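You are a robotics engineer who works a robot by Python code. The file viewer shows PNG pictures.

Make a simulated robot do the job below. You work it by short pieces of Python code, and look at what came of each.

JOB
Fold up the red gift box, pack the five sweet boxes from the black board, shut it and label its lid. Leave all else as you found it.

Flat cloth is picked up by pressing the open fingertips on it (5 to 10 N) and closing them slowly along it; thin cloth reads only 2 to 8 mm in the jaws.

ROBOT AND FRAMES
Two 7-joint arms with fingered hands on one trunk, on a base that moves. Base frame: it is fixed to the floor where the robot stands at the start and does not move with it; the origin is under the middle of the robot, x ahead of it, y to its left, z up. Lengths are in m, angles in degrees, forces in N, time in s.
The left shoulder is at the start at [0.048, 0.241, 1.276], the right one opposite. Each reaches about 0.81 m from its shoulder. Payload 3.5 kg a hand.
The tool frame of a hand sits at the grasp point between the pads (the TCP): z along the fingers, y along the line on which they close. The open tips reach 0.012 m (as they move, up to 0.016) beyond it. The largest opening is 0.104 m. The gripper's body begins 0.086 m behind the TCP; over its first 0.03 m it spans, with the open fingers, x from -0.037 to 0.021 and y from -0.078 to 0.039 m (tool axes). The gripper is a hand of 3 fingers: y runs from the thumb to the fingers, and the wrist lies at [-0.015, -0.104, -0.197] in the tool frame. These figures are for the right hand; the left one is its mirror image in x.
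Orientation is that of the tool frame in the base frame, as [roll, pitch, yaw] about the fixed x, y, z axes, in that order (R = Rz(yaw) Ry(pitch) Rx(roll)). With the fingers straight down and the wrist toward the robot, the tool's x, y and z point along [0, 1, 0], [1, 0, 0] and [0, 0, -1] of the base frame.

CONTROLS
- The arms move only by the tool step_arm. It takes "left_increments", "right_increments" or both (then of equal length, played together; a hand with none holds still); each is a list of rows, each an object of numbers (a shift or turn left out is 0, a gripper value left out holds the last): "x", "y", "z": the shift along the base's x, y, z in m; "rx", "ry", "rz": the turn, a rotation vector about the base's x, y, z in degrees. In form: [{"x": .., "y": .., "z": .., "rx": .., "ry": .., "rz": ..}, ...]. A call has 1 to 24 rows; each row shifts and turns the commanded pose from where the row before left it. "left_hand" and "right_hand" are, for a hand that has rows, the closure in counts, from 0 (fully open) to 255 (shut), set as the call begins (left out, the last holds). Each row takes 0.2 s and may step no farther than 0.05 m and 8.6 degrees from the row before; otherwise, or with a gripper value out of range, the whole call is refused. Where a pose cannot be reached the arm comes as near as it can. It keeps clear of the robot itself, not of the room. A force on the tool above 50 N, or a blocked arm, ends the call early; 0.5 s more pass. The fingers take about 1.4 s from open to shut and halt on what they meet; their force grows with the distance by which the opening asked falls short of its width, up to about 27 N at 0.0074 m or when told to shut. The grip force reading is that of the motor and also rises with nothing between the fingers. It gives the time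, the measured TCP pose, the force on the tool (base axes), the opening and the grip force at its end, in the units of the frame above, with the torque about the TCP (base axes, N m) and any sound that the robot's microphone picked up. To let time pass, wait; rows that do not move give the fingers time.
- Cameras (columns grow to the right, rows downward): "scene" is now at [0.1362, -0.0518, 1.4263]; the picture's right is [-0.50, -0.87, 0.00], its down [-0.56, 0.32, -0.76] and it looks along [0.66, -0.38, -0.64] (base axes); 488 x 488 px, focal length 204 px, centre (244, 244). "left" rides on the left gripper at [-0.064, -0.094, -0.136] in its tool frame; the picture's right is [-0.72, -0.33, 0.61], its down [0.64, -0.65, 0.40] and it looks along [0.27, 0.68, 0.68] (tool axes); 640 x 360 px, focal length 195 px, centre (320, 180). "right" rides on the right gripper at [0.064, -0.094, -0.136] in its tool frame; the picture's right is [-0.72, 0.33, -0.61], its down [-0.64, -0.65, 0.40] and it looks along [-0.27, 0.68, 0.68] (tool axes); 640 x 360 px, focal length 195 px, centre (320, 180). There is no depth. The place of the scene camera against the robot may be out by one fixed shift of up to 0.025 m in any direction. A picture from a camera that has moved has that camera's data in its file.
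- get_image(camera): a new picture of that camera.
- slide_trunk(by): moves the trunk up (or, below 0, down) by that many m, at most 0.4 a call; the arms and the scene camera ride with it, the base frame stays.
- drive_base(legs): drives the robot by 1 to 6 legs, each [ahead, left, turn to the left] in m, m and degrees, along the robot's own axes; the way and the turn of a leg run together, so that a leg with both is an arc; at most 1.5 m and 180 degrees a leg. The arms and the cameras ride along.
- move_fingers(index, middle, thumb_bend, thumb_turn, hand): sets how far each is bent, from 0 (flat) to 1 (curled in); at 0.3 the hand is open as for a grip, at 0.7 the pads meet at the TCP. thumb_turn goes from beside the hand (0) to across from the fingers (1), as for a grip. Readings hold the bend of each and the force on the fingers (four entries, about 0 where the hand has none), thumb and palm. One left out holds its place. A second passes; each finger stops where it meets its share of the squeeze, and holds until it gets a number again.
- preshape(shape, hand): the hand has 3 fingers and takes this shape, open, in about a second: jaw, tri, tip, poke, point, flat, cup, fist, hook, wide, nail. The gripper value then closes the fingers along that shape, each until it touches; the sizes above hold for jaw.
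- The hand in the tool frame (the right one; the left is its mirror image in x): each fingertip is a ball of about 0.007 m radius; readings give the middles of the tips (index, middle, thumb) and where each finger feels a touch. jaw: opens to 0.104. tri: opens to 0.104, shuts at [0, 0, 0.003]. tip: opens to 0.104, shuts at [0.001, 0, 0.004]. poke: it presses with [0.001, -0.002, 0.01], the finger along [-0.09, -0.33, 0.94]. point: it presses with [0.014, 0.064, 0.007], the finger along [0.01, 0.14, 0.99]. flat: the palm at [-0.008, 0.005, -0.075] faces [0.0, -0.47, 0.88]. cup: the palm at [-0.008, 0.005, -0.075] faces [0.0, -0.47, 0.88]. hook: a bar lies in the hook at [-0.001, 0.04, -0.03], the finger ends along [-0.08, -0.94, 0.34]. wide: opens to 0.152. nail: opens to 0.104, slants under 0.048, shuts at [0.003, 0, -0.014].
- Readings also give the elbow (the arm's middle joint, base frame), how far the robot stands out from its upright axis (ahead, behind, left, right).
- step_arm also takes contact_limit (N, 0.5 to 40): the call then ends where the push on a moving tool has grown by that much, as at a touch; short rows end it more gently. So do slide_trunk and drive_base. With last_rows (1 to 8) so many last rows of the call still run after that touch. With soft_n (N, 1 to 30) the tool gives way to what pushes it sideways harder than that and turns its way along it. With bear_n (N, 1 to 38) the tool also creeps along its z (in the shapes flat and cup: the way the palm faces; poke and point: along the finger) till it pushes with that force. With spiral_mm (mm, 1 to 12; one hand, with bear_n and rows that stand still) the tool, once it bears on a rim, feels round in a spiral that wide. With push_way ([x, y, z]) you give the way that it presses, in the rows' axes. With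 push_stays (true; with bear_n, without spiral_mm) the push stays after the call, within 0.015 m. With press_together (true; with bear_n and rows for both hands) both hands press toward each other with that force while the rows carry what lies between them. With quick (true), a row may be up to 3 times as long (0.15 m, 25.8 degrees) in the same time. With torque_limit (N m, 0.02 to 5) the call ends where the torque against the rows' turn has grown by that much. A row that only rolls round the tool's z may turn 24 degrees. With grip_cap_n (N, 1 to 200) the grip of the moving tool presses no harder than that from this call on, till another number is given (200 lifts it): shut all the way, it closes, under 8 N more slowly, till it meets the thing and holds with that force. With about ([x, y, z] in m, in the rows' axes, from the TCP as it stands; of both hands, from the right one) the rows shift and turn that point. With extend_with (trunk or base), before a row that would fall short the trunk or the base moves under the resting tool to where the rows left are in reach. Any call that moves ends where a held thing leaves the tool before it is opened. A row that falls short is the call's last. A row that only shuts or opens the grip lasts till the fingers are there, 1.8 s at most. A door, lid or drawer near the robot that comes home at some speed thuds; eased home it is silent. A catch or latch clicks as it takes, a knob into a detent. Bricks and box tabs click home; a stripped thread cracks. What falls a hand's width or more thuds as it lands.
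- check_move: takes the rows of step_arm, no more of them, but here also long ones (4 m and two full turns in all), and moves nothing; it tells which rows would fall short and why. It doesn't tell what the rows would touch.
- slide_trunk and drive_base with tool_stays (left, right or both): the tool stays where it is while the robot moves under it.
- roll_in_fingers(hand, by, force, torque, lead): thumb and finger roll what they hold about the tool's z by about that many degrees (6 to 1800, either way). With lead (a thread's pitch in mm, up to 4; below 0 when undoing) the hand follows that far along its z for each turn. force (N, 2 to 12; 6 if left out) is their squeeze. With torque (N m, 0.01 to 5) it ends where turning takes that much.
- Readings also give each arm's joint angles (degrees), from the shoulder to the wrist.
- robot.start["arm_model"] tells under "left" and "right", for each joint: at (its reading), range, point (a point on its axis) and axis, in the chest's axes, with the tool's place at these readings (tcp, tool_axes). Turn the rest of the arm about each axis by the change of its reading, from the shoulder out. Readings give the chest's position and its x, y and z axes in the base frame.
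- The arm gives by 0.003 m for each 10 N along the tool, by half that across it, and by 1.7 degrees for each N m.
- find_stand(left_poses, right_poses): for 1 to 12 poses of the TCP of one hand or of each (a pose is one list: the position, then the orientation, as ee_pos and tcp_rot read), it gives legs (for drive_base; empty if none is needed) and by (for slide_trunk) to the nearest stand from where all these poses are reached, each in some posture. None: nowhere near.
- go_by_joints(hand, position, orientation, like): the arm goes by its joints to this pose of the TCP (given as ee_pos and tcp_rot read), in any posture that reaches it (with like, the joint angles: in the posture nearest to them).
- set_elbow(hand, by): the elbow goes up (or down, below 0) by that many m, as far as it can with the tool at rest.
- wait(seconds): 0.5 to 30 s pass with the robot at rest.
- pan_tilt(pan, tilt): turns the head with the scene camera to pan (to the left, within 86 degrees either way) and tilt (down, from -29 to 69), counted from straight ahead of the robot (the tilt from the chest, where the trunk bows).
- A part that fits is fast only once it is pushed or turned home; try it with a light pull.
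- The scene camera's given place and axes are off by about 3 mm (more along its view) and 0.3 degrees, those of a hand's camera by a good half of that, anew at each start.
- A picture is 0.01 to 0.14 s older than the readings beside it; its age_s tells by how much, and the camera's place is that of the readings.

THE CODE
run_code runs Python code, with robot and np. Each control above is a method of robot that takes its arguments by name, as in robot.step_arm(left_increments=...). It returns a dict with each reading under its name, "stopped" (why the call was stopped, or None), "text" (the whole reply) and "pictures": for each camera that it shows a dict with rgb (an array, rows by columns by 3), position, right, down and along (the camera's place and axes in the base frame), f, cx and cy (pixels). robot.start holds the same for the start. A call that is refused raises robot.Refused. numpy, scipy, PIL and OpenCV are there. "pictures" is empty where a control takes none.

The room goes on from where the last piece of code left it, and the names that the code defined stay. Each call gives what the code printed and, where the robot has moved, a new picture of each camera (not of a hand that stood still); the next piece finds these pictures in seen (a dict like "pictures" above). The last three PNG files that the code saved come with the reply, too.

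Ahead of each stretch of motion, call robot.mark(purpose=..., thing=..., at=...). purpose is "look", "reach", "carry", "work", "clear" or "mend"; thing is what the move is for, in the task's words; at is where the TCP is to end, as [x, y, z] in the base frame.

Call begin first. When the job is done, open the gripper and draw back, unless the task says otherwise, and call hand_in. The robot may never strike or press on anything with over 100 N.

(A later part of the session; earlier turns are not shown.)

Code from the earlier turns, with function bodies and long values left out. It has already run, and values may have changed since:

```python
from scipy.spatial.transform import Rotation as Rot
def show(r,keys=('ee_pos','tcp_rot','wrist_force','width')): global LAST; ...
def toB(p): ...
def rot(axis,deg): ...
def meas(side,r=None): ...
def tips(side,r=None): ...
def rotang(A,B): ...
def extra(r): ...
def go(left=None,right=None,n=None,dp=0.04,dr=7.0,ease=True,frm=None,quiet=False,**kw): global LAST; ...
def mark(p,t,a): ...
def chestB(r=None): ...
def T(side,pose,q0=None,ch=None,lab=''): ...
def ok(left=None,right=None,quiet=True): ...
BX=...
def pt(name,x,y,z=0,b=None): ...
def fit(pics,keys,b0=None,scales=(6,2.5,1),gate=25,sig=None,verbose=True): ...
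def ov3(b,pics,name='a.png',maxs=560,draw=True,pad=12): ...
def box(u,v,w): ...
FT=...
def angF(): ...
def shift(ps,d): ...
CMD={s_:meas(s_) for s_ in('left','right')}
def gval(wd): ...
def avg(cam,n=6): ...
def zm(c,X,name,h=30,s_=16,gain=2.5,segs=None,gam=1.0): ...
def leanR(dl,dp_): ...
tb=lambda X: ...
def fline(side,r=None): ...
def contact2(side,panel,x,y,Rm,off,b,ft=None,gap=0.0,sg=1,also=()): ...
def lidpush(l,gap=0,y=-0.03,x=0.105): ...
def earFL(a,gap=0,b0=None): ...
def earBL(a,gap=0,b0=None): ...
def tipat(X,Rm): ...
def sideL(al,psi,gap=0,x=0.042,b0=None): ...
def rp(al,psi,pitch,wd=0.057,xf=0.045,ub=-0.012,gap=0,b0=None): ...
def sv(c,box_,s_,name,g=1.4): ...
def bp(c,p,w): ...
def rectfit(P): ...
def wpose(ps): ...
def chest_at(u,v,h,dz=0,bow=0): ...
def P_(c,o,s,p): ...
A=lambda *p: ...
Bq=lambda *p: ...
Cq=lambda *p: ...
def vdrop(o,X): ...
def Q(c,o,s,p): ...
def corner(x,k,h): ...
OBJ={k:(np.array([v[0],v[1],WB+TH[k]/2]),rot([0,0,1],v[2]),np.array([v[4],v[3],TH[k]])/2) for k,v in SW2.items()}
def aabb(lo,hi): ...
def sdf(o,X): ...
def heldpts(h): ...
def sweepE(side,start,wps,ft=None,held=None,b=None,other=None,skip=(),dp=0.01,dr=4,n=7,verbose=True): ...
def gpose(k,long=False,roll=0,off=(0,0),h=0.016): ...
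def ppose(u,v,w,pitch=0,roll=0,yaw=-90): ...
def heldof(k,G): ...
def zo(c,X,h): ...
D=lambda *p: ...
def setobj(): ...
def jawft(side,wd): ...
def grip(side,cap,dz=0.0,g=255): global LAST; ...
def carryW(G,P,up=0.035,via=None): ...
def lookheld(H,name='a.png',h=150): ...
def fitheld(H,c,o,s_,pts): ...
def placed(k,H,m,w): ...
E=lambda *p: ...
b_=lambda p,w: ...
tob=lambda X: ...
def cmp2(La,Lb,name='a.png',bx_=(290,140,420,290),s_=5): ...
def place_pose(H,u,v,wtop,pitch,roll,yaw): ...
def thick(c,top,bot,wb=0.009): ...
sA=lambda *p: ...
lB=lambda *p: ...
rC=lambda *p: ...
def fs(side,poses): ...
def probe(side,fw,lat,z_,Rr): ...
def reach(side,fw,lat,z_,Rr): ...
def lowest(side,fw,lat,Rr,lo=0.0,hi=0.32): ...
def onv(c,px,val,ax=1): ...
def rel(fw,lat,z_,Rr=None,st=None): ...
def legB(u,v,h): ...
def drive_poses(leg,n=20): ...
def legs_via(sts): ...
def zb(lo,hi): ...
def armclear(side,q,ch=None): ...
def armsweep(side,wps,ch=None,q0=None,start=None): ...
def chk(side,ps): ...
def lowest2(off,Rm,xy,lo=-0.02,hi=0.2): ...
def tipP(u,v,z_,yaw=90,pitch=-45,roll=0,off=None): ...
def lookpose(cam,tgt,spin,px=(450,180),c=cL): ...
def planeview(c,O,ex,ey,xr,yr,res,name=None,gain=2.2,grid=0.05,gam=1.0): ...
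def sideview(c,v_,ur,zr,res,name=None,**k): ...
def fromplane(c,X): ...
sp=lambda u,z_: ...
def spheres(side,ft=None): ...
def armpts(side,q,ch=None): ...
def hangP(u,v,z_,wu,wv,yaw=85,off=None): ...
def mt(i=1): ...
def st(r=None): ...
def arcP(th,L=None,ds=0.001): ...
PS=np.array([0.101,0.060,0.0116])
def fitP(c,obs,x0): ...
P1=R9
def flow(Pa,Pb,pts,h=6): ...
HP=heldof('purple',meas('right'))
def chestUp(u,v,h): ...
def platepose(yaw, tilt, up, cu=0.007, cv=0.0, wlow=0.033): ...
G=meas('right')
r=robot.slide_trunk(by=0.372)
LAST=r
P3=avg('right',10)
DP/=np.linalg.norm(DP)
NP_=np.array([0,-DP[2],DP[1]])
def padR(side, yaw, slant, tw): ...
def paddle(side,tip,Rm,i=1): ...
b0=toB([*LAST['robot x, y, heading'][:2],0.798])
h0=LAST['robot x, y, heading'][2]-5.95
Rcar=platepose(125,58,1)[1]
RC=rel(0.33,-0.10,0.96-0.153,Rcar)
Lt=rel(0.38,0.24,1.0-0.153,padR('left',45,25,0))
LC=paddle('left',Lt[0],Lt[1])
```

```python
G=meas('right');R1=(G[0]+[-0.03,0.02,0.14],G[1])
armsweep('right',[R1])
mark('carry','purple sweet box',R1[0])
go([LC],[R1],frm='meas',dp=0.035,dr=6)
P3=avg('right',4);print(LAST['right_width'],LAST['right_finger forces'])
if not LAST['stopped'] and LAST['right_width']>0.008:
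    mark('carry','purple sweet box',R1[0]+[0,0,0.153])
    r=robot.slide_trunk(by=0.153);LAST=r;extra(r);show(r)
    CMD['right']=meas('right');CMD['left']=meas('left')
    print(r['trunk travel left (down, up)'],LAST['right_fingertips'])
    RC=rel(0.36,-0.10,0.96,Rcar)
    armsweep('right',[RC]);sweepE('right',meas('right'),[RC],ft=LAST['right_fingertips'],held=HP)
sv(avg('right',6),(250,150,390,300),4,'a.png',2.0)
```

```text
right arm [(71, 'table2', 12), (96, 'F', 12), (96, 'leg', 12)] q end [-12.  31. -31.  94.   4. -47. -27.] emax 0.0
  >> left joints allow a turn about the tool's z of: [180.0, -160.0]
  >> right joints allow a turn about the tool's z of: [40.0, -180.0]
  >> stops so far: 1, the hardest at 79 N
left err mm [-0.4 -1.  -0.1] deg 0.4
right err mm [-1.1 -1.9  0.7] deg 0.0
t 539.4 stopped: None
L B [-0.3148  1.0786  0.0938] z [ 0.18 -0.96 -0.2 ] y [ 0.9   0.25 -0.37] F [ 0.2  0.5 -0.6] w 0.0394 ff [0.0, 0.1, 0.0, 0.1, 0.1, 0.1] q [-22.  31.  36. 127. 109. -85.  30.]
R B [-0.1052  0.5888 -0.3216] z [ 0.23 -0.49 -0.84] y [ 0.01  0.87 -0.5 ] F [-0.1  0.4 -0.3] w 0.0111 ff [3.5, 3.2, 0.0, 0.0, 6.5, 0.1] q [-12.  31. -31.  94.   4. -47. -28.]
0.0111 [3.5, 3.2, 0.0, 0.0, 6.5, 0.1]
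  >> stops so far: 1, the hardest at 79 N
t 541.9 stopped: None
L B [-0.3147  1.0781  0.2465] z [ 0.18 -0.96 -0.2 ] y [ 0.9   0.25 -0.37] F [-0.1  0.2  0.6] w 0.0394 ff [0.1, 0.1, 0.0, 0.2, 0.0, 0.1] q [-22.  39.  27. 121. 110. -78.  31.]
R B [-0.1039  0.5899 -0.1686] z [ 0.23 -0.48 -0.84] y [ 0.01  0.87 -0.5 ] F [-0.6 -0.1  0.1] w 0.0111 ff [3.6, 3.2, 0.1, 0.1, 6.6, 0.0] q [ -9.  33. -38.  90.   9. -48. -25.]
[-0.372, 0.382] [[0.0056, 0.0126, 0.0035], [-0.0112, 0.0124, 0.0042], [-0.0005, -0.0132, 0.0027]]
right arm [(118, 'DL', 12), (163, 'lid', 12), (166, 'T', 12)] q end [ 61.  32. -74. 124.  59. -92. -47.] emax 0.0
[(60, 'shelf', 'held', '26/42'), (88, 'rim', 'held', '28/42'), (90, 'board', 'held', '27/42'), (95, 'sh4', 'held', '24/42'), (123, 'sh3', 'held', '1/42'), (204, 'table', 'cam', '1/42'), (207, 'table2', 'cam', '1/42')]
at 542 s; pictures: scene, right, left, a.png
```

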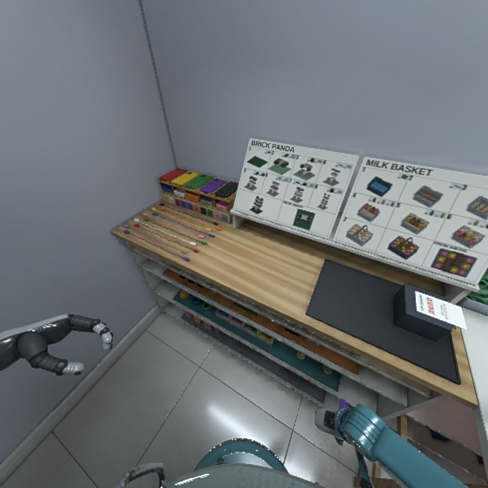

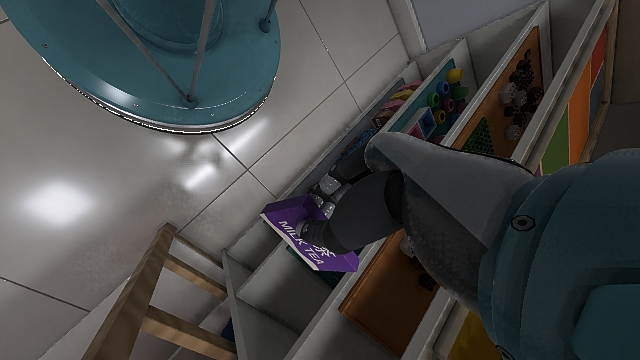

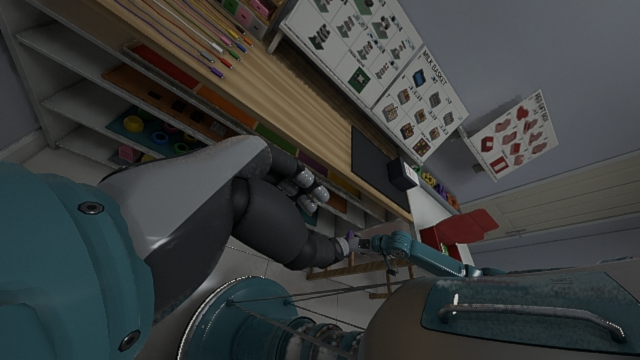

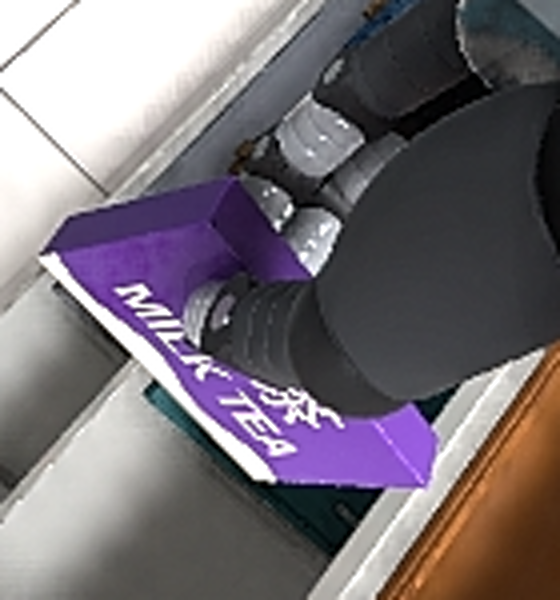

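```python
mark('carry','purple sweet box',RC[0])
go(None,[RC],dp=0.035,dr=6)
legs,poses=legs_via([(-0.455,0.215,0)]);print(np.round(legs,3))
b0=toB([*LAST['robot x, y, heading'][:2],0.798]);h0=LAST['robot x, y, heading'][2]-5.95
def ride(G,p):
    Rz=rot([0,0,1],p[2]-h0);return (Rz@(G[0]-b0)+[p[0],p[1],0],Rz@G[1])
print(np.round(poses[::3],3))
sweepE('right',meas('right'),[ride(meas('right'),p) for p in poses[1:]],ft=LAST['right_fingertips'],held=HP)
sweepE('left',meas('left'),[ride(meas('left'),p) for p in poses[1:]])
for s in('left','right'): print(min(armclear(s,LAST[s+'_joint angles'],chest_at(*p))[0] for p in poses))
sv(avg('right',6),(250,150,390,300),4,'a.png',1.6)
```

```text
>> right joints allow a turn about the tool's z of: [90.0, -170.0]
  >> stops so far: 1, the hardest at 79 N
right err mm [ 0.6 -1.6 -0.6] deg 0.4
t 544.9 stopped: None
L B [-0.3148  1.078   0.2465] z [ 0.18 -0.96 -0.2 ] y [ 0.9   0.25 -0.37] F [-0.7 -0.4  0.4] w 0.0394 ff [0.0, 0.0, 0.0, 0.0, 0.0, 0.0] q [-22.  39.  27. 121. 110. -78.  31.]
R B [-0.0759  0.8181  0.1614] z [ 0.57 -0.02 -0.82] y [-0.76  0.37 -0.54] F [-0.4 -0.3 -0.3] w 0.0111 ff [3.7, 2.8, 0.0, 0.0, 6.3, 0.1] q [  46.   25.  -58.  124.   51. -105.  -56.]
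[[ -0.152  -0.496 -29.85 ]]
[[-0.436  0.727 29.85 ]
 [-0.414  0.588 21.709]
 [-0.413  0.446 13.568]
 [-0.432  0.306  5.427]]
[(-2, 'DL', 'held', '52/73'), (15, 'lid', 'held', '56/73'), (36, 'SL', 'held', '56/73'), (36, 'SR', 'held', '73/73'), (37, 'IL', 'held', '55/73'), (37, 'OL', 'held', '54/73'), (38, 'IR', 'held', '73/73')]
[(194, 'DL', 'middle1', '66/66'), (199, 'OL', 'middletip', '66/66'), (200, 'SL', 'middletip', '66/66'), (201, 'F', 'middletip', '66/66'), (203, 'FL', 'middletip', '66/66'), (205, 'IL', 'middletip', '66/66'), (239, 'BL', 'middle2', '66/66')]
(361, 'shelf', 25)
(73, 'DL', 12)
at 545 s; pictures: scene, right, a.png
```

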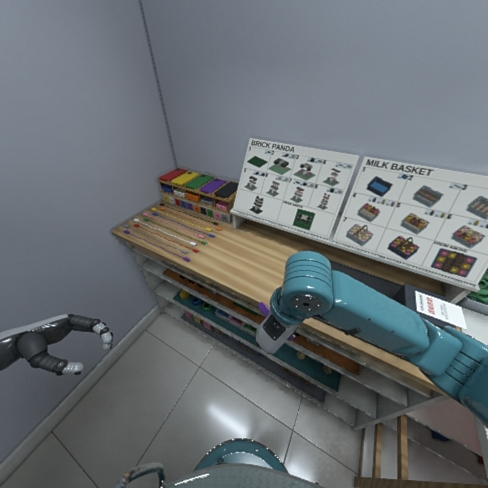

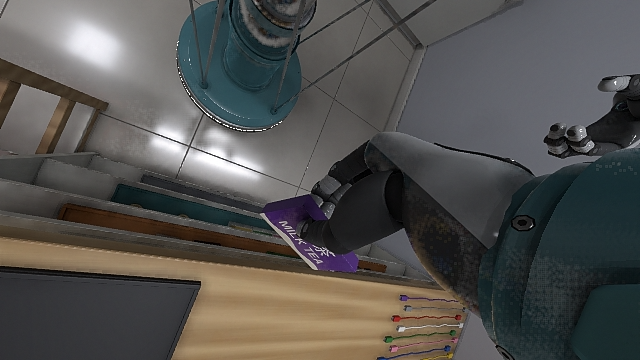

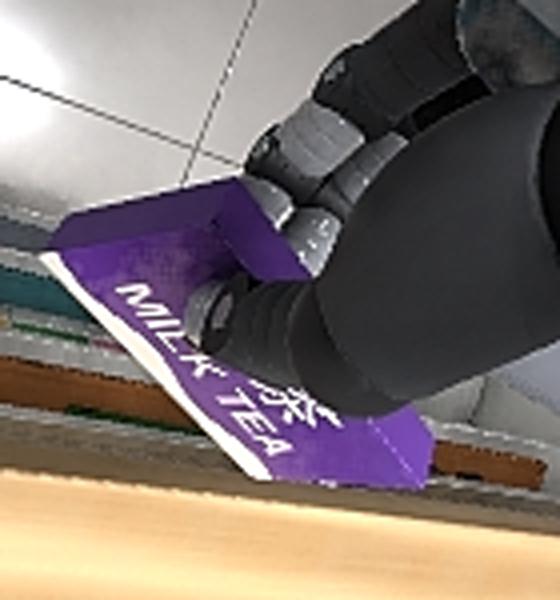

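```python
legs,poses=legs_via([(-0.50,0.47,6),(-0.46,0.215,0)]);print(np.round(legs,3))
c1=sweepE('right',meas('right'),[ride(meas('right'),p) for p in poses[1:12]+poses[13:]],ft=LAST['right_fingertips'],held=HP)
c2=[min(armclear(s,LAST[s+'_joint angles'],chest_at(*p))[0] for p in poses) for s in('left','right')];print(c2)
if c1>=25 and min(c[0] for c in c2)>40:
    mark('carry','purple sweet box',ride(meas('right'),poses[-1])[0])
    r=robot.drive_base(legs=legs);LAST=r;extra(r);show(r)
    CMD['right']=meas('right');CMD['left']=meas('left');print(toB([*LAST['robot x, y, heading'][:2],0.798]),LAST['robot x, y, heading'][2]-5.95)
```

```text
[[ -0.141  -0.227 -23.85 ]
 [  0.027  -0.257  -6.   ]]
[(36, 'SL', 'held', '56/73'), (36, 'SR', 'held', '73/73'), (37, 'IL', 'held', '56/73'), (37, 'OL', 'held', '54/73'), (38, 'IR', 'held', '73/73'), (38, 'OR', 'held', '73/73'), (39, 'F', 'held', '58/73')]
[(365, 'shelf', 25), (103, 'DL', 12)]
  >> stops so far: 1, the hardest at 79 N
t 548.6 stopped: None
L B [-0.1807  0.4586  0.2468] z [-0.32 -0.93 -0.2 ] y [ 0.9  -0.23 -0.37] F [-0.  -0.4  0.5] w 0.0394 ff [0.0, 0.0, 0.0, 0.0, 0.1, 0.0] q [-22.  39.  27. 121. 110. -78.  32.]
R B [-0.1034  0.1157  0.1614] z [ 0.49 -0.3  -0.82] y [-0.48  0.7  -0.54] F [-0.1  0.2 -0.5] w 0.0116 ff [3.7, 2.6, 0.1, 0.0, 5.9, 0.0] q [  45.   25.  -58.  124.   51. -105.  -56.]
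[-0.4628  0.2174  0.    ] 0.04999999999999982
at 549 s; pictures: scene, right, left
```

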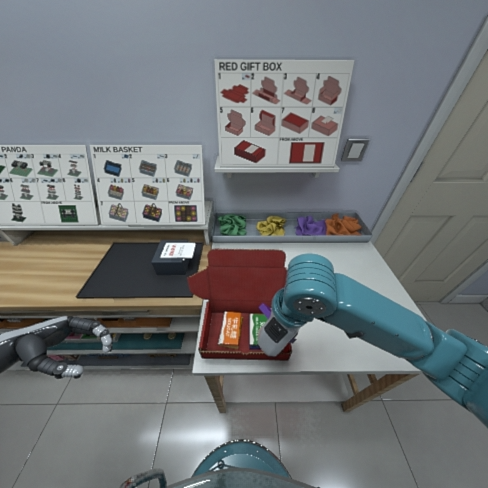

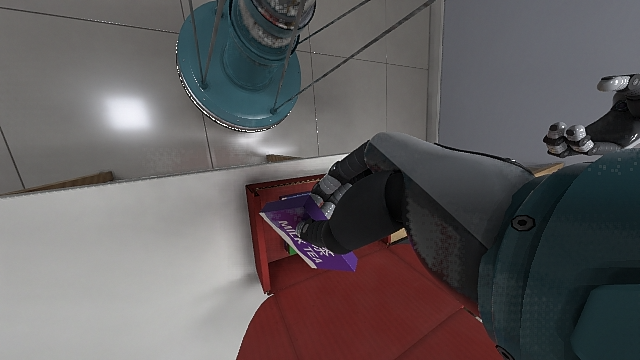

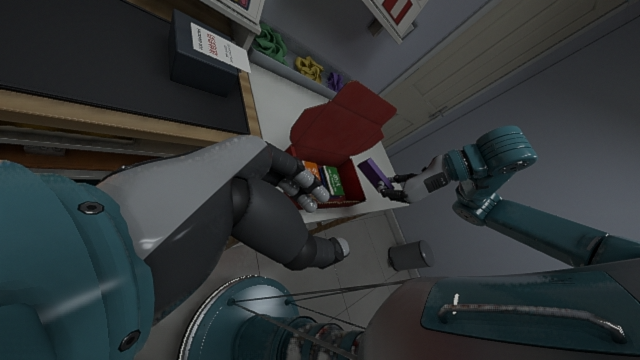

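```python
S9=avg('scene',8);L9=avg('left',8);R9=avg('right',8)
```

```text
at 549 s; pictures: none, as the robot has not moved
```

```python
PX={'scene':S9,'left':L9,'right':R9}
ov3(BX,PX,'a.png',maxs=620)
b=fit(PX,['u','v','yaw','F','B','lid','DL','DR','T'])
ov3(b,PX,'b.png',maxs=620)
for k in PX: fit({k:PX[k]},['u','v','yaw','lid','DL','DR','T'])
sv(R9,(250,150,390,300),6,'c.png',1.8)
```

```text
{'u': -0.039, 'v': 0.1978, 'yaw': -1.4, 'F': 86.2, 'B': 85.9, 'lid': -4.4, 'DL': 20.4, 'DR': -1.9, 'T': 1.8} inl [0.71, 0.91, 0.52] cost 730.6
{'u': -0.0395, 'v': 0.2007, 'yaw': -1.7, 'lid': -7.7, 'DL': 22.4, 'DR': -4.0, 'T': 3.5} inl [0.74] cost 172.4
{'u': -0.0392, 'v': 0.1983, 'yaw': -0.9, 'lid': -6.6, 'DL': 19.3, 'DR': -1.8, 'T': 5.2} inl [0.92] cost 58.2
{'u': -0.0365, 'v': 0.1979, 'yaw': -2.2, 'lid': -4.0, 'DL': -3.4, 'DR': -6.6, 'T': -32.9} inl [0.56] cost 410.5
at 549 s; pictures: a.png, b.png, c.png
```

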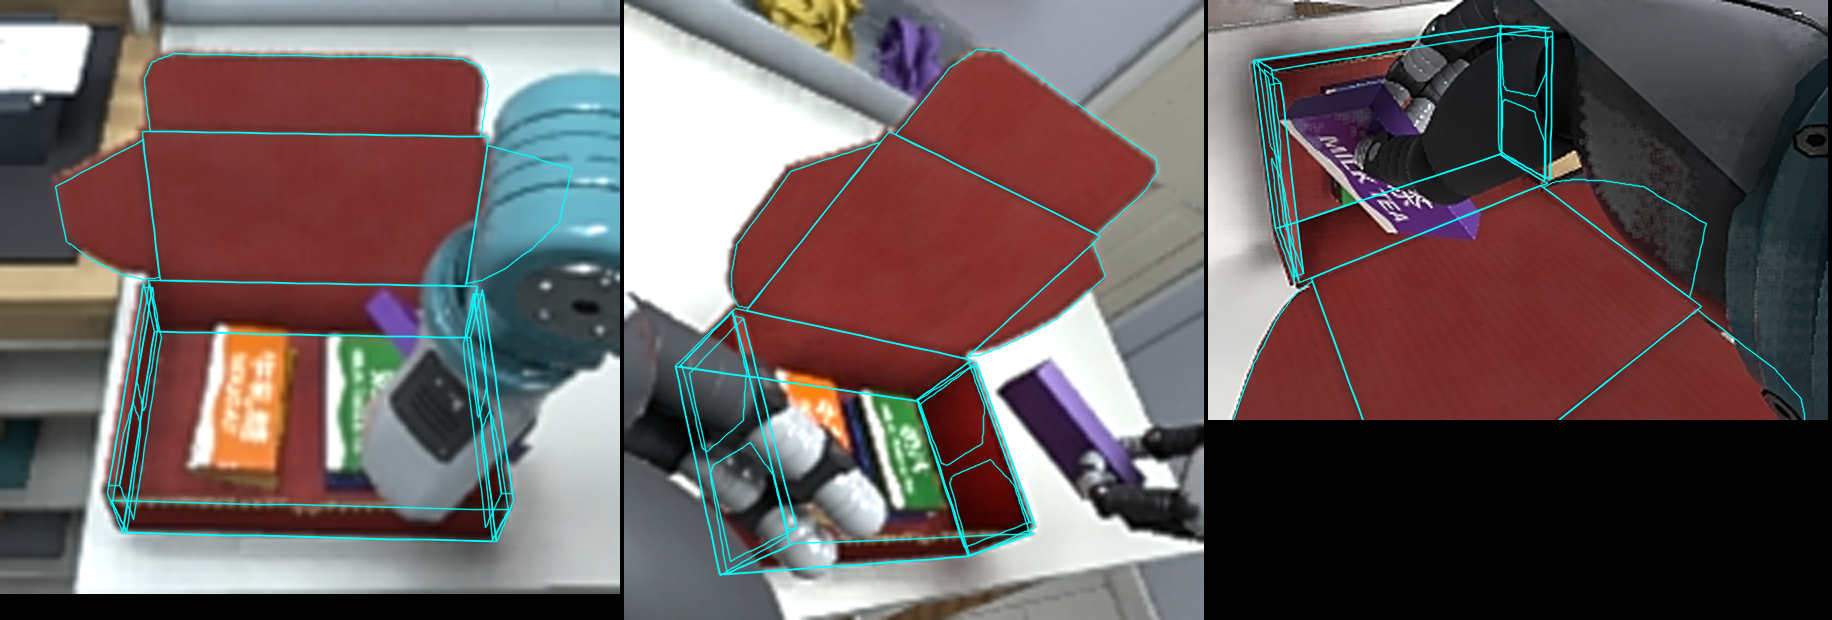

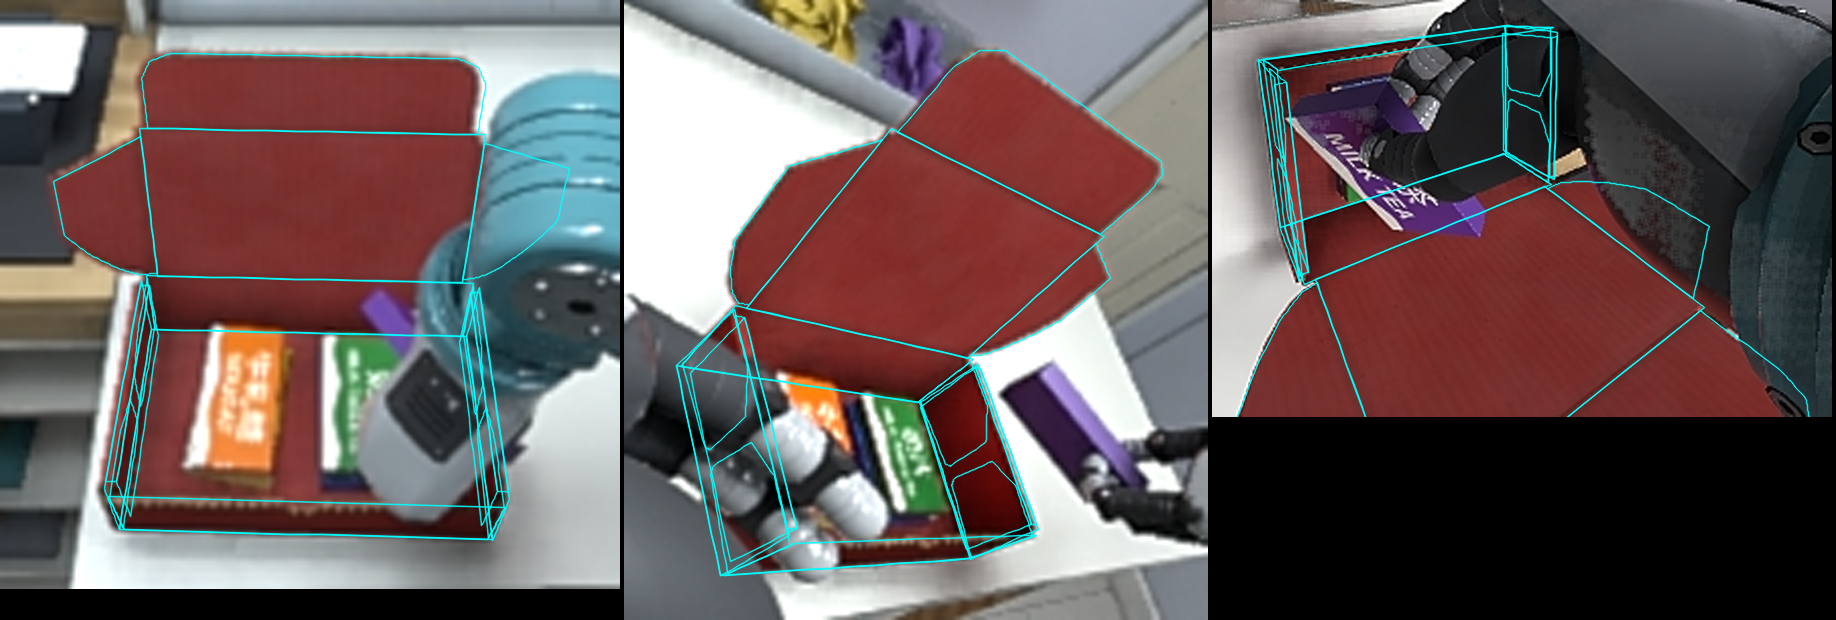

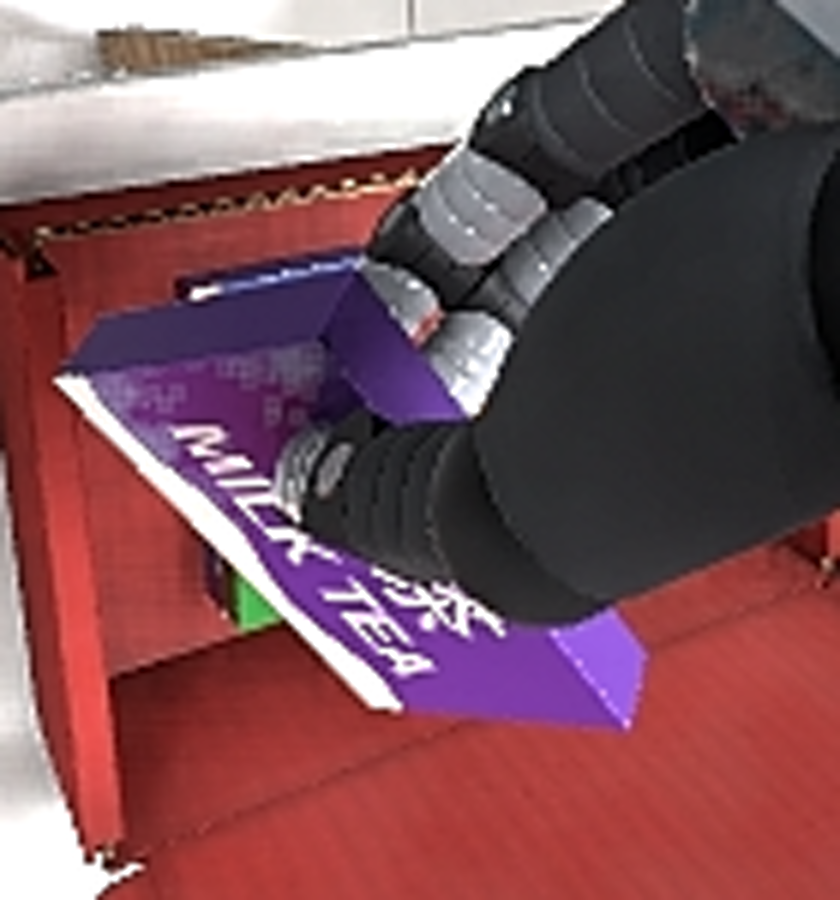

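```python
BX.update(u=-0.0392,v=0.1985,yaw=-1.3,lid=-6.0,DL=20.5,DR=-2.5,T=2)
G=meas('right');x0=np.r_[G[0]+G[1]@HP[0],Rot.from_matrix(G[1]@HP[1]).as_rotvec()]
obs=[((-1,1,-1),(362,262)),((-1,1,1),(326,340)),((-1,-1,1),(54,380)),((-1,-1,-1),(102,314)),((1,1,1),(628,728)),((1,1,-1),(648,656)),((1,-1,1),(378,708))]
x,res=fitP(R9,obs,x0);Rp=Rot.from_rotvec(x[3:]).as_matrix();print(res)
print('tips in plate',((tips('right')-x[:3])@Rp).round(4))
OBJ['purple']=(x[:3].copy(),Rp.copy(),PS/2);HP=heldof('purple',G);OBJ.pop('purple');print(HP[0].round(4),HP[1].T.round(2))
for yaw,tilt in[(180,45),(170,45),(165,40)]:
    PL=platepose(yaw,tilt,1,cu=0.005,cv=0.0,wlow=0.0325);PA=shift(PL,[-0.012,0,0.05])
    print(yaw,tilt,PL[0].round(3),rotang(G[1],PL[1]).round())
    sweepE('right',G,[PA,PL],ft=LAST['right_fingertips'],held=HP,n=6);armsweep('right',[PA,PL])
    sweepE('right',PL,[],ft=jawft('right',0.035),n=4)
```

```text
[-0.4  1.7  0.2 -1.6  0.8 -1.2 -1.   1.5  1.1 -0.6  0.1  1.2 -0.9 -1. ]
tips in plate [[-0.0381  0.0204 -0.0105]
 [-0.0209  0.0243 -0.0115]
 [-0.031   0.0228  0.0144]]
[-0.0237  0.0007  0.0336] [[-0.95 -0.02  0.3 ]
 [-0.3  -0.01 -0.96]
 [ 0.02 -1.    0.  ]]
180 45 [-0.039  0.166  0.076] 59.0
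[(1, 'orange', 'held', '21/21'), (3, 'green', 'held', '21/21'), (9, 'F', 'middle0', '21/21'), (14, 'blue', 'held', '21/21'), (15, 'yellow', 'held', '21/21'), (27, 'B', 'held', '21/21')]
right arm [(117, 'T', 25), (130, 'lid', 25), (135, 'DR', 25)] q end [  67.   28.  -95.  106.   55.  -67. -107.] emax 0.0
[(2, 'F', 'middle0', '1/1'), (18, 'green', 'indextip', '1/1'), (29, 'blue', 'indextip', '1/1'), (39, 'IR', 'index0', '1/1')]
170 45 [-0.045  0.167  0.076] 49.0
[(1, 'orange', 'held', '19/19'), (3, 'green', 'held', '19/19'), (6, 'F', 'middle0', '19/19'), (14, 'blue', 'held', '19/19'), (15, 'yellow', 'held', '19/19'), (18, 'B', 'held', '19/19')]
right arm [(129, 'T', 25), (140, 'lid', 25), (148, 'DR', 25)] q end [ 66.  26. -95. 107.  51. -70. -94.] emax 0.0
[(-1, 'F', 'middle0', '1/1'), (18, 'green', 'indextip', '1/1'), (29, 'blue', 'indextip', '1/1'), (38, 'orange', 'middletip', '1/1')]
165 40 [-0.051  0.169  0.073] 46.0
[(-4, 'F', 'middle0', '18/18'), (1, 'orange', 'held', '18/18'), (3, 'green', 'held', '18/18'), (14, 'blue', 'held', '18/18'), (15, 'yellow', 'held', '18/18'), (16, 'B', 'held', '18/18')]
right arm [(154, 'T', 25), (160, 'lid', 25), (162, 'F', 25)] q end [ 65.  24. -97. 109.  42. -73. -83.] emax 0.0
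[(-10, 'F', 'index0', '1/1'), (14, 'green', 'indextip', '1/1'), (25, 'blue', 'indextip', '1/1'), (32, 'orange', 'middle2', '1/1')]
at 549 s; pictures: none, as the robot has not moved
```

```python
PL=platepose(180,48,1,cu=0.011,cv=0.0,wlow=0.033);PA=shift(PL,[-0.010,0,0.045])
c=sweepE('right',G,[PA,PL],ft=LAST['right_fingertips'],held=HP,n=6,skip=('green','orange'));g_=ok(None,[PA,PL]);print(g_)
sweepE('right',PL,[],ft=jawft('right',0.032),n=4)
if c>8 and g_:
    mark('carry','purple sweet box',PL[0])
    go(None,[PA,PL],dp=0.022,dr=6.5)
    print(LAST['right_touch'] if 'right_touch' in LAST else None)
    R9=avg('right',6);L9=avg('left',8);sv(R9,(230,130,410,320),4.5,'a.png',1.8);zm(L9,box(0,0,0.04),'b.png',h=45,s_=9,gain=2.5)
```

```text
[(14, 'blue', 'held', '21/21'), (16, 'yellow', 'held', '21/21'), (19, 'F', 'middle0', '21/21'), (20, 'B', 'held', '21/21'), (27, 'lid', 'held', '19/21'), (28, 'base', 'held', '21/21')]
True
[(12, 'F', 'middle0', '1/1'), (22, 'green', 'indextip', '1/1'), (33, 'blue', 'indextip', '1/1'), (37, 'lid', 'thumbtip', '1/1')]
  >> right joints allow a turn about the tool's z of: [160.0, -140.0]
  >> stops so far: 1, the hardest at 79 N
right err mm [1.5 2.2 0.2] deg 0.2
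t 552.1 stopped: None
L B [-0.1806  0.4583  0.2468] z [-0.32 -0.93 -0.2 ] y [ 0.9  -0.23 -0.37] F [ 0.3 -0.5  0.1] w 0.0394 ff [0.0, 0.0, 0.0, 0.0, 0.1, 0.0] q [-22.  39.  27. 121. 110. -78.  32.]
R B [-0.0291  0.168   0.0789] z [ 0.65  0.28 -0.71] y [-0.74 -0.   -0.68] F [ 0.3 -0.4 -0.1] w 0.0116 ff [3.7, 2.5, 0.1, 0.0, 6.1, 0.0] q [  54.   25.  -76.  102.   53.  -79. -119.]
[[0.0061, 0.0077, 0.003], [-0.0111, 0.0073, 0.004], [0.0004, -0.0066, 0.0028]]
at 552 s; pictures: scene, right, a.png, b.png
```

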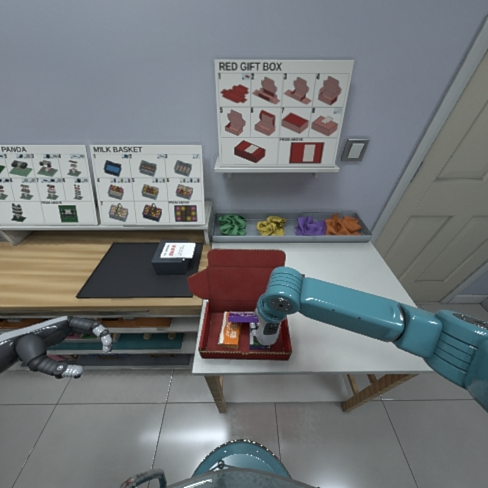

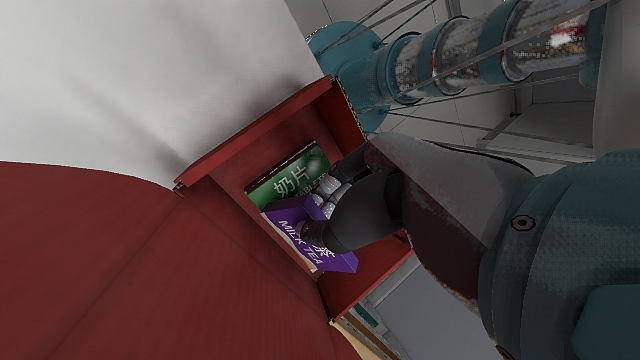

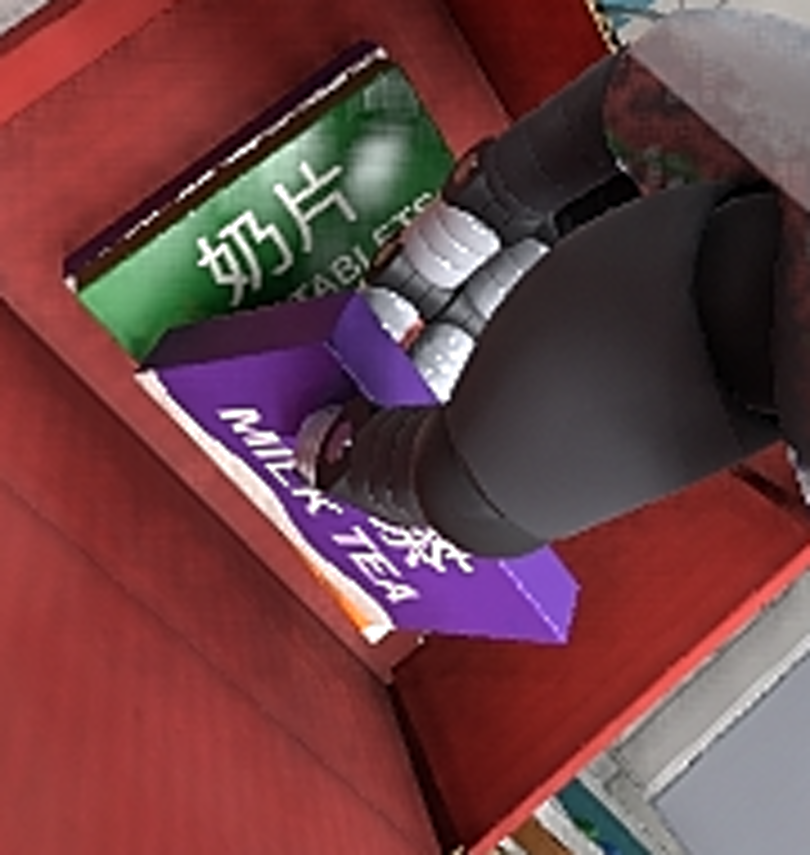

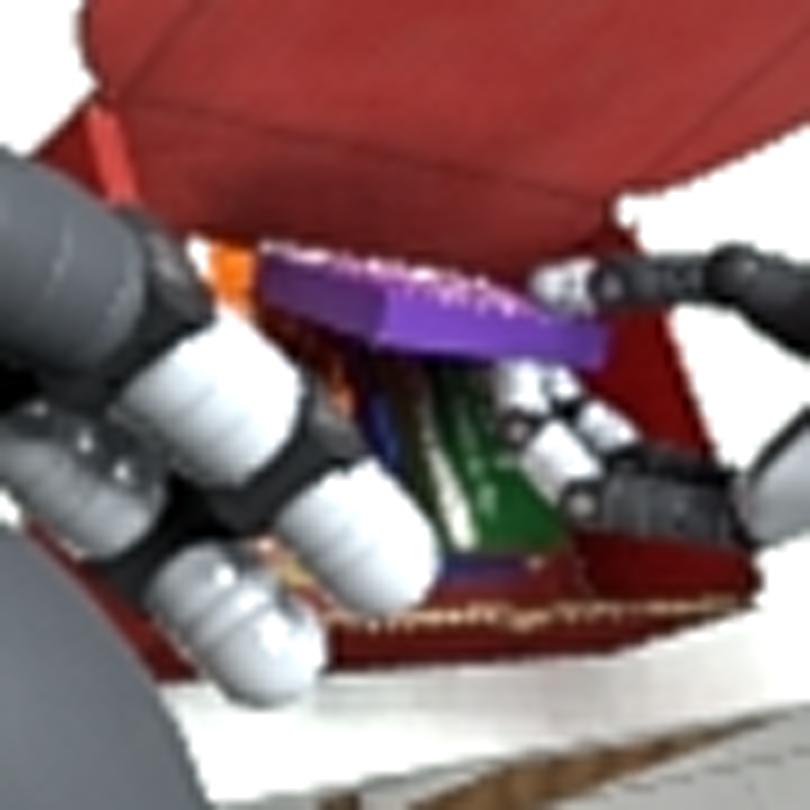

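```python
P1_=shift(PL,[-0.005,-0.001,-0.0035]);P2_=shift(P1_,[-0.020,-0.008,0.012]);P3_=shift(P1_,[-0.06,-0.04,0.075])
c=sweepE('right',meas('right'),[P1_,P2_,P3_],ft=jawft('right',0.032),n=4)
if c>=3:
    mark('clear','purple sweet box',P3_[0])
    go(None,[P1_],n=3,right_hand=gval(0.032),grip_cap_n=200,quiet=True)
    print(LAST['stopped'],LAST['right_width'],LAST['right_finger forces'])
    go(None,[P2_,P3_],n=7)
    R9=avg('right',6);L9=avg('left',8);sv(R9,(130,40,410,320),3,'a.png',1.8);zm(L9,box(0,0,0.04),'b.png',h=45,s_=9,gain=2.5)
```

```text
[(2, 'F', 'middle1', '4/13'), (19, 'green', 'indextip', '2/13'), (30, 'blue', 'indextip', '2/13'), (36, 'lid', 'thumbtip', '1/13')]
at 552 s; pictures: none, as the robot has not moved
```

```python
P1_=shift(PL,[-0.004,-0.001,-0.003]);P2_=shift(P1_,[-0.016,-0.007,0.016]);P3_=shift(P1_,[-0.055,-0.04,0.08])
c=sweepE('right',meas('right'),[P1_,P2_,P3_],ft=jawft('right',0.032),n=4)
if c>=4:
    mark('clear','purple sweet box',P3_[0])
    go(None,[P1_],n=3,right_hand=gval(0.032),grip_cap_n=200,quiet=True)
    print(LAST['stopped'],LAST['right_width'],LAST['right_finger forces'])
    go(None,[P2_,P3_],n=7)
    R9=avg('right',6);L9=avg('left',8);sv(R9,(130,40,410,320),3,'a.png',1.8);zm(L9,box(0,0,0.04),'b.png',h=45,s_=9,gain=2.5)
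```

```text
[(6, 'F', 'middle1', '3/13'), (21, 'green', 'indextip', '2/13'), (32, 'blue', 'indextip', '2/13'), (36, 'lid', 'thumbtip', '1/13')]
  >> right joints allow a turn about the tool's z of: [160.0, -140.0]
  >> stops so far: 1, the hardest at 79 N
None 0.0278 [0.1, 0.3, 0.0, 0.0, 0.0, 0.0]
  >> right joints allow a turn about the tool's z of: [170.0, -80.0]
  >> stops so far: 1, the hardest at 79 N
right err mm [0.9 1.8 0.9] deg 0.2
t 555.1 stopped: None
L B [-0.1806  0.4583  0.2468] z [-0.32 -0.93 -0.2 ] y [ 0.9  -0.23 -0.37] F [0.5 0.3 0.5] w 0.0394 ff [0.1, 0.0, 0.0, 0.0, 0.0, 0.0] q [-22.  39.  27. 121. 110. -78.  32.]
R B [-0.0887  0.1265  0.1566] z [ 0.65  0.28 -0.71] y [-0.74 -0.   -0.68] F [ 0.3 -0.1  0.6] w 0.0301 ff [0.0, 0.1, 0.1, 0.0, 0.0, 0.1] q [  56.   36.  -72.  127.   59.  -89. -108.]
at 555 s; pictures: scene, right, a.png, b.png
```

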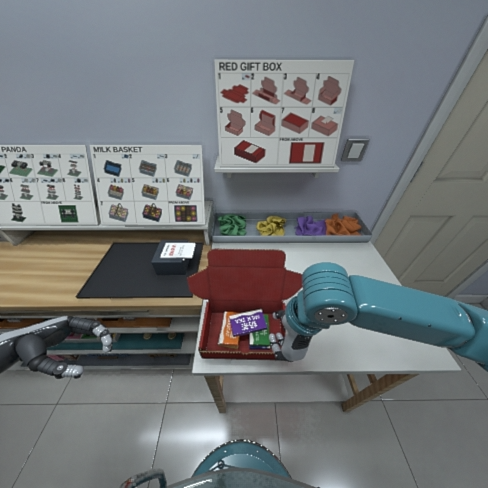

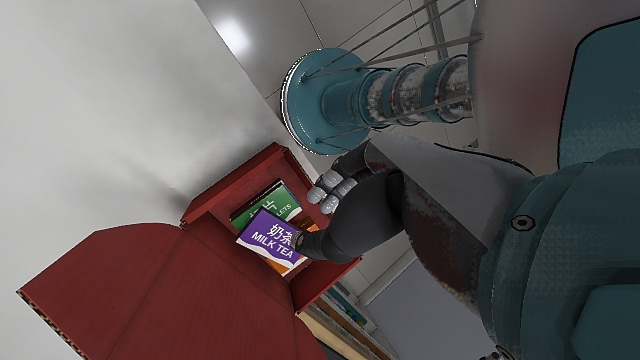

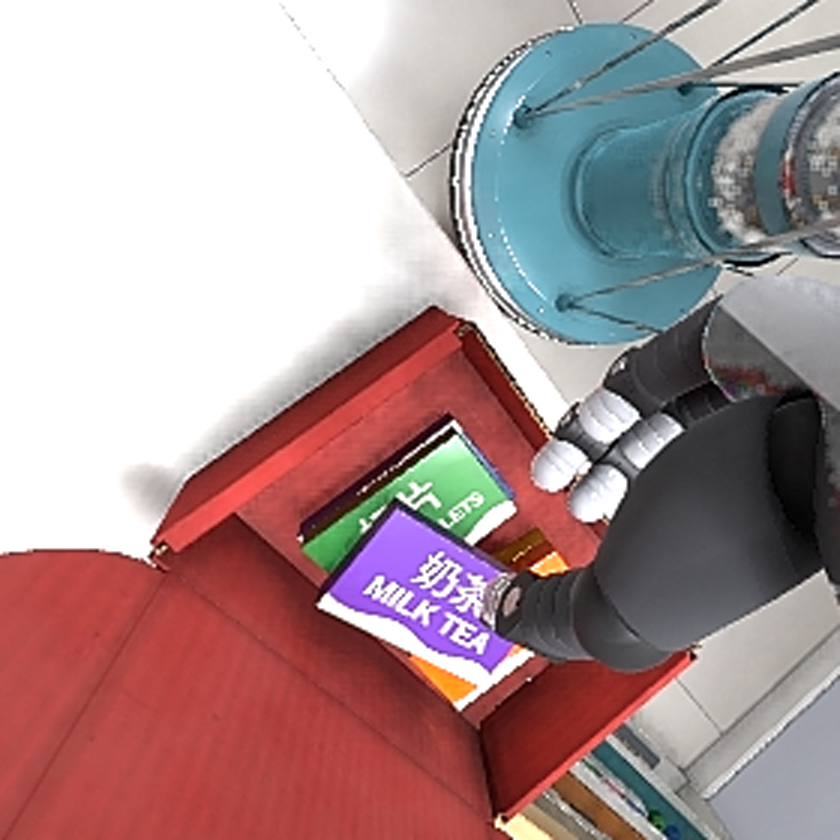

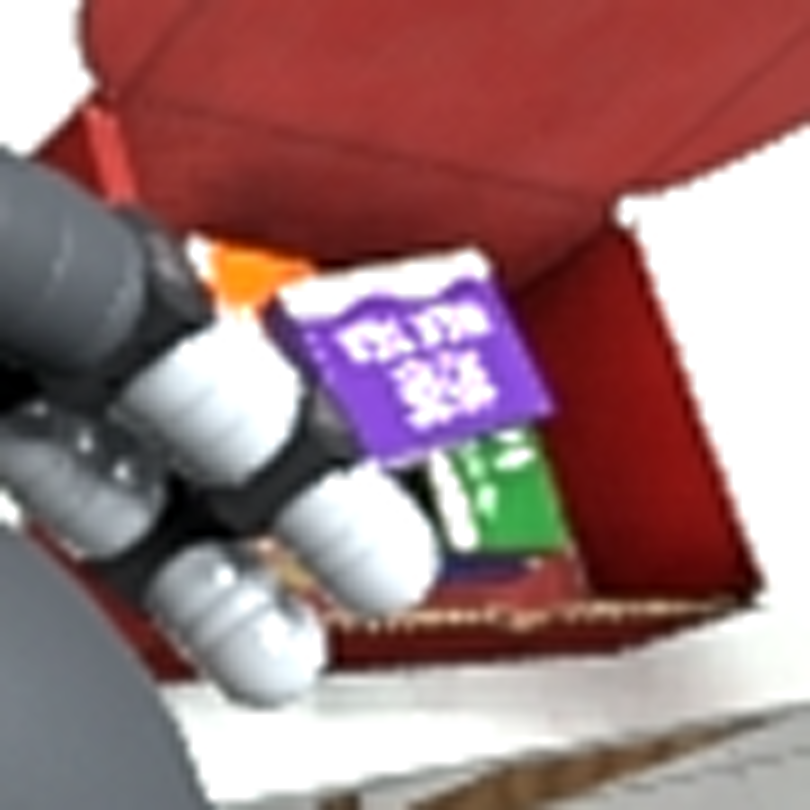

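```python
cbp=[(397,503),(317,606),(460,710)]
for w_ in(0.040,0.043,0.046):
    X=[bp(R9,(130+x/3-0.5,40+y/3-0.5),w_) for x,y in cbp[:2]];print(w_,np.round(X,4),np.linalg.norm(X[0]-X[1]).round(4))
Xl=[(278,290),(487,250),(556,410)];o=zo(L9,box(0,0,0.04),45)
for w_ in(0.040,0.043,0.046): print(w_,np.round([bp(L9,(o[0]+x/9-0.5,o[1]+y/9-0.5),w_) for x,y in Xl],4).tolist())
print(pt('DL',0.05,-0.1,0,dict(BX,DL=90)),pt('DL',0.05,-0.1,-0.01,dict(BX,DL=90)),pt('DR',0.05,0.1,0,dict(BX,DR=90)),pt('DR',0.05,0.1,-0.01,dict(BX,DR=90)))
YAW,SL_,TW=30,15,-15
def flapP(side,th,lid=None,L=0.018,y=0.100,gap=0.0,b=None,xe=None):
    b=dict(BX if b is None else b);k,sg=('DL',1) if side=='left' else ('DR',-1);b[k]=th
    if lid is not None:b['lid']=lid
    Rm=rot([0,0,1],b['yaw'])@padR(side,YAW,SL_,TW);d=Rm@DP;dh=np.r_[d[:2],0]/np.linalg.norm(d[:2]);n=np.array([-dh[1],dh[0],0])*(-sg)
    if th<=90-YAW: tip=pt(k,0.057,-sg*y,0,b)+dh*L-n*(0.009+gap)
    else: tip=pt(k,(0.057-L-0.007*np.radians(th-90+YAW)) if xe is None else xe,-sg*y,-(0.0085+gap),b)
    return paddle(side,tip,Rm)
for s,k,th0 in(('left','DL',BX['DL']),('right','DR',BX['DR'])):
    ft=FT['flatL' if s=='left' else 'flatR'];q=[-20,35,25*(1 if s=='left' else -1),120,110*(1 if s=='left' else -1),-70,30*(1 if s=='left' else -1)]
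    for th,lid in[(th0,None),(30,None),(59,None),(61,None),(80,None),(100,None),(100,20),(100,45),(100,65)]:
        ps=flapP(s,th,lid);b=dict(BX,**{k:th});b['lid']=BX['lid'] if lid is None else lid
        print(s,th,lid,(ps[0]+ps[1]@ft[1]).round(3),end=' ');sweepE(s,ps,[],ft=ft,b=b,n=3)
        if th in(th0,100): q=T(s,ps,q0=q)
```

```text
0.04 [[-0.0369  0.1373  0.04  ]
 [ 0.0232  0.1533  0.04  ]] 0.0622
0.043 [[-0.0375  0.1361  0.043 ]
 [ 0.0219  0.1518  0.043 ]] 0.0615
0.046 [[-0.0381  0.1348  0.046 ]
 [ 0.0206  0.1504  0.046 ]] 0.0608
0.04 [[0.0018, 0.2367, 0.04], [0.0277, 0.13, 0.04], [-0.0331, 0.1221, 0.04]]
0.043 [[-0.0001, 0.2399, 0.043], [0.0256, 0.1342, 0.043], [-0.0346, 0.1263, 0.043]]
0.046 [[-0.002, 0.2431, 0.046], [0.0234, 0.1383, 0.046], [-0.0362, 0.1306, 0.046]]
[0.0013 0.3056 0.1755] [0.0016 0.3156 0.1755] [-0.0036  0.0897  0.1755] [-0.0038  0.0797  0.1755]
left 20.5 None [0.052 0.357 0.171] [(4, 'DL', 'middle2', '1/1'), (42, 'lid', 'middletip', '1/1'), (54, 'T', 'indextip', '1/1')]
 [ -3.  22.  -0. 110.  94. -51.  40.] e 0.0 0.0 margin 34 elbow [-0.42  0.57  0.2 ] wrist [-0.14  0.54  0.24]
left 30 None [0.044 0.353 0.172] [(4, 'DL', 'middle2', '1/1'), (39, 'lid', 'middletip', '1/1'), (51, 'T', 'indextip', '1/1')]
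left 59 None [0.023 0.333 0.175] [(-2, 'DL', 'middletip', '1/1'), (31, 'lid', 'middletip', '1/1'), (43, 'T', 'indextip', '1/1')]
left 61 None [0.022 0.331 0.172] [(-2, 'DL', 'middletip', '1/1'), (31, 'lid', 'middletip', '1/1'), (43, 'T', 'indextip', '1/1')]
left 80 None [0.017 0.32  0.173] [(-2, 'DL', 'middletip', '1/1'), (29, 'lid', 'middletip', '1/1'), (40, 'T', 'indextip', '1/1')]
left 100 None [0.016 0.308 0.173] [(-2, 'DL', 'middletip', '1/1'), (26, 'lid', 'middletip', '1/1'), (36, 'T', 'indextip', '1/1')]
 [ -9.  22.  -7. 119.  86. -43.  45.] e 0.0 0.0 margin 25 elbow [-0.45  0.56  0.2 ] wrist [-0.18  0.49  0.24]
left 100 20 [-0.027  0.309  0.154] [(-2, 'DL', 'middletip', '1/1'), (22, 'lid', 'indextip', '1/1'), (26, 'T', 'indextip', '1/1')]
 [-18.  23.  -7. 122.  91. -40.  36.] e 0.0 0.0 margin 22 elbow [-0.5   0.57  0.21] wrist [-0.22  0.49  0.22]
left 100 45 [-0.057  0.309  0.119] [(-2, 'DL', 'middletip', '1/1'), (13, 'lid', 'indextip', '1/1'), (21, 'T', 'indextip', '1/1')]
 [-24.  20.  -6. 118.  97. -42.  23.] e 0.0 0.0 margin 26 elbow [-0.53  0.55  0.21] wrist [-0.25  0.49  0.18]
left 100 65 [-0.069  0.31   0.084] [(-2, 'DL', 'middletip', '1/1'), (4, 'IL', 'middletip', '1/1'), (4, 'SL', 'middletip', '1/1')]
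 [-25.  16.  -4. 111. 101. -45.  13.] e 0.0 0.0 margin 33 elbow [-0.53  0.53  0.21] wrist [-0.26  0.5   0.15]
right -2.5 None [0.067 0.032 0.168] [(4, 'DR', 'middle2', '1/1'), (50, 'lid', 'middletip', '1/1'), (59, 'T', 'indextip', '1/1')]
 [  51.   68.  -91.  106. -131.  -26.  -61.] e 0.0 0.0 margin 33 elbow [-0.31 -0.3   0.38] wrist [-0.13 -0.14  0.23]
right 30 None [0.037 0.041 0.172] [(4, 'DR', 'middle2', '1/1'), (39, 'lid', 'middletip', '1/1'), (51, 'T', 'indextip', '1/1')]
right 59 None [0.017 0.061 0.175] [(-2, 'DR', 'middletip', '1/1'), (31, 'lid', 'middletip', '1/1'), (43, 'T', 'indextip', '1/1')]
right 61 None [0.016 0.063 0.172] [(-2, 'DR', 'middletip', '1/1'), (31, 'lid', 'middletip', '1/1'), (43, 'T', 'indextip', '1/1')]
right 80 None [0.011 0.075 0.173] [(-2, 'DR', 'middletip', '1/1'), (29, 'lid', 'middletip', '1/1'), (40, 'T', 'indextip', '1/1')]
right 100 None [0.011 0.087 0.173] [(-2, 'DR', 'middletip', '1/1'), (26, 'lid', 'middletip', '1/1'), (36, 'T', 'indextip', '1/1')]
 [  35.   67.  -78.  120. -108.  -18.  -94.] e 0.0 0.0 margin 24 elbow [-0.33 -0.29  0.36] wrist [-0.19 -0.09  0.24]
right 100 20 [-0.032  0.088  0.154] [(-2, 'DR', 'middletip', '1/1'), (22, 'lid', 'indextip', '1/1'), (26, 'T', 'indextip', '1/1')]
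 [  26.   68.  -78.  123. -108.  -23. -100.] e 0.0 0.0 margin 21 elbow [-0.35 -0.3   0.35] wrist [-0.23 -0.09  0.22]
right 100 45 [-0.062  0.089  0.119] [(-2, 'DR', 'middletip', '1/1'), (13, 'lid', 'indextip', '1/1'), (21, 'T', 'indextip', '1/1')]
 [  23.   66.  -82.  119. -114.  -29. -100.] e 0.0 0.0 margin 25 elbow [-0.36 -0.29  0.34] wrist [-0.26 -0.09  0.18]
right 100 65 [-0.074  0.089  0.084] [(-2, 'DR', 'middletip', '1/1'), (4, 'IR', 'middletip', '1/1'), (4, 'SR', 'middletip', '1/1')]
 [  23.   62.  -87.  112. -118.  -34.  -98.] e 0.0 0.0 margin 32 elbow [-0.36 -0.28  0.32] wrist [-0.27 -0.09  0.15]
at 555 s; pictures: none, as the robot has not moved
```

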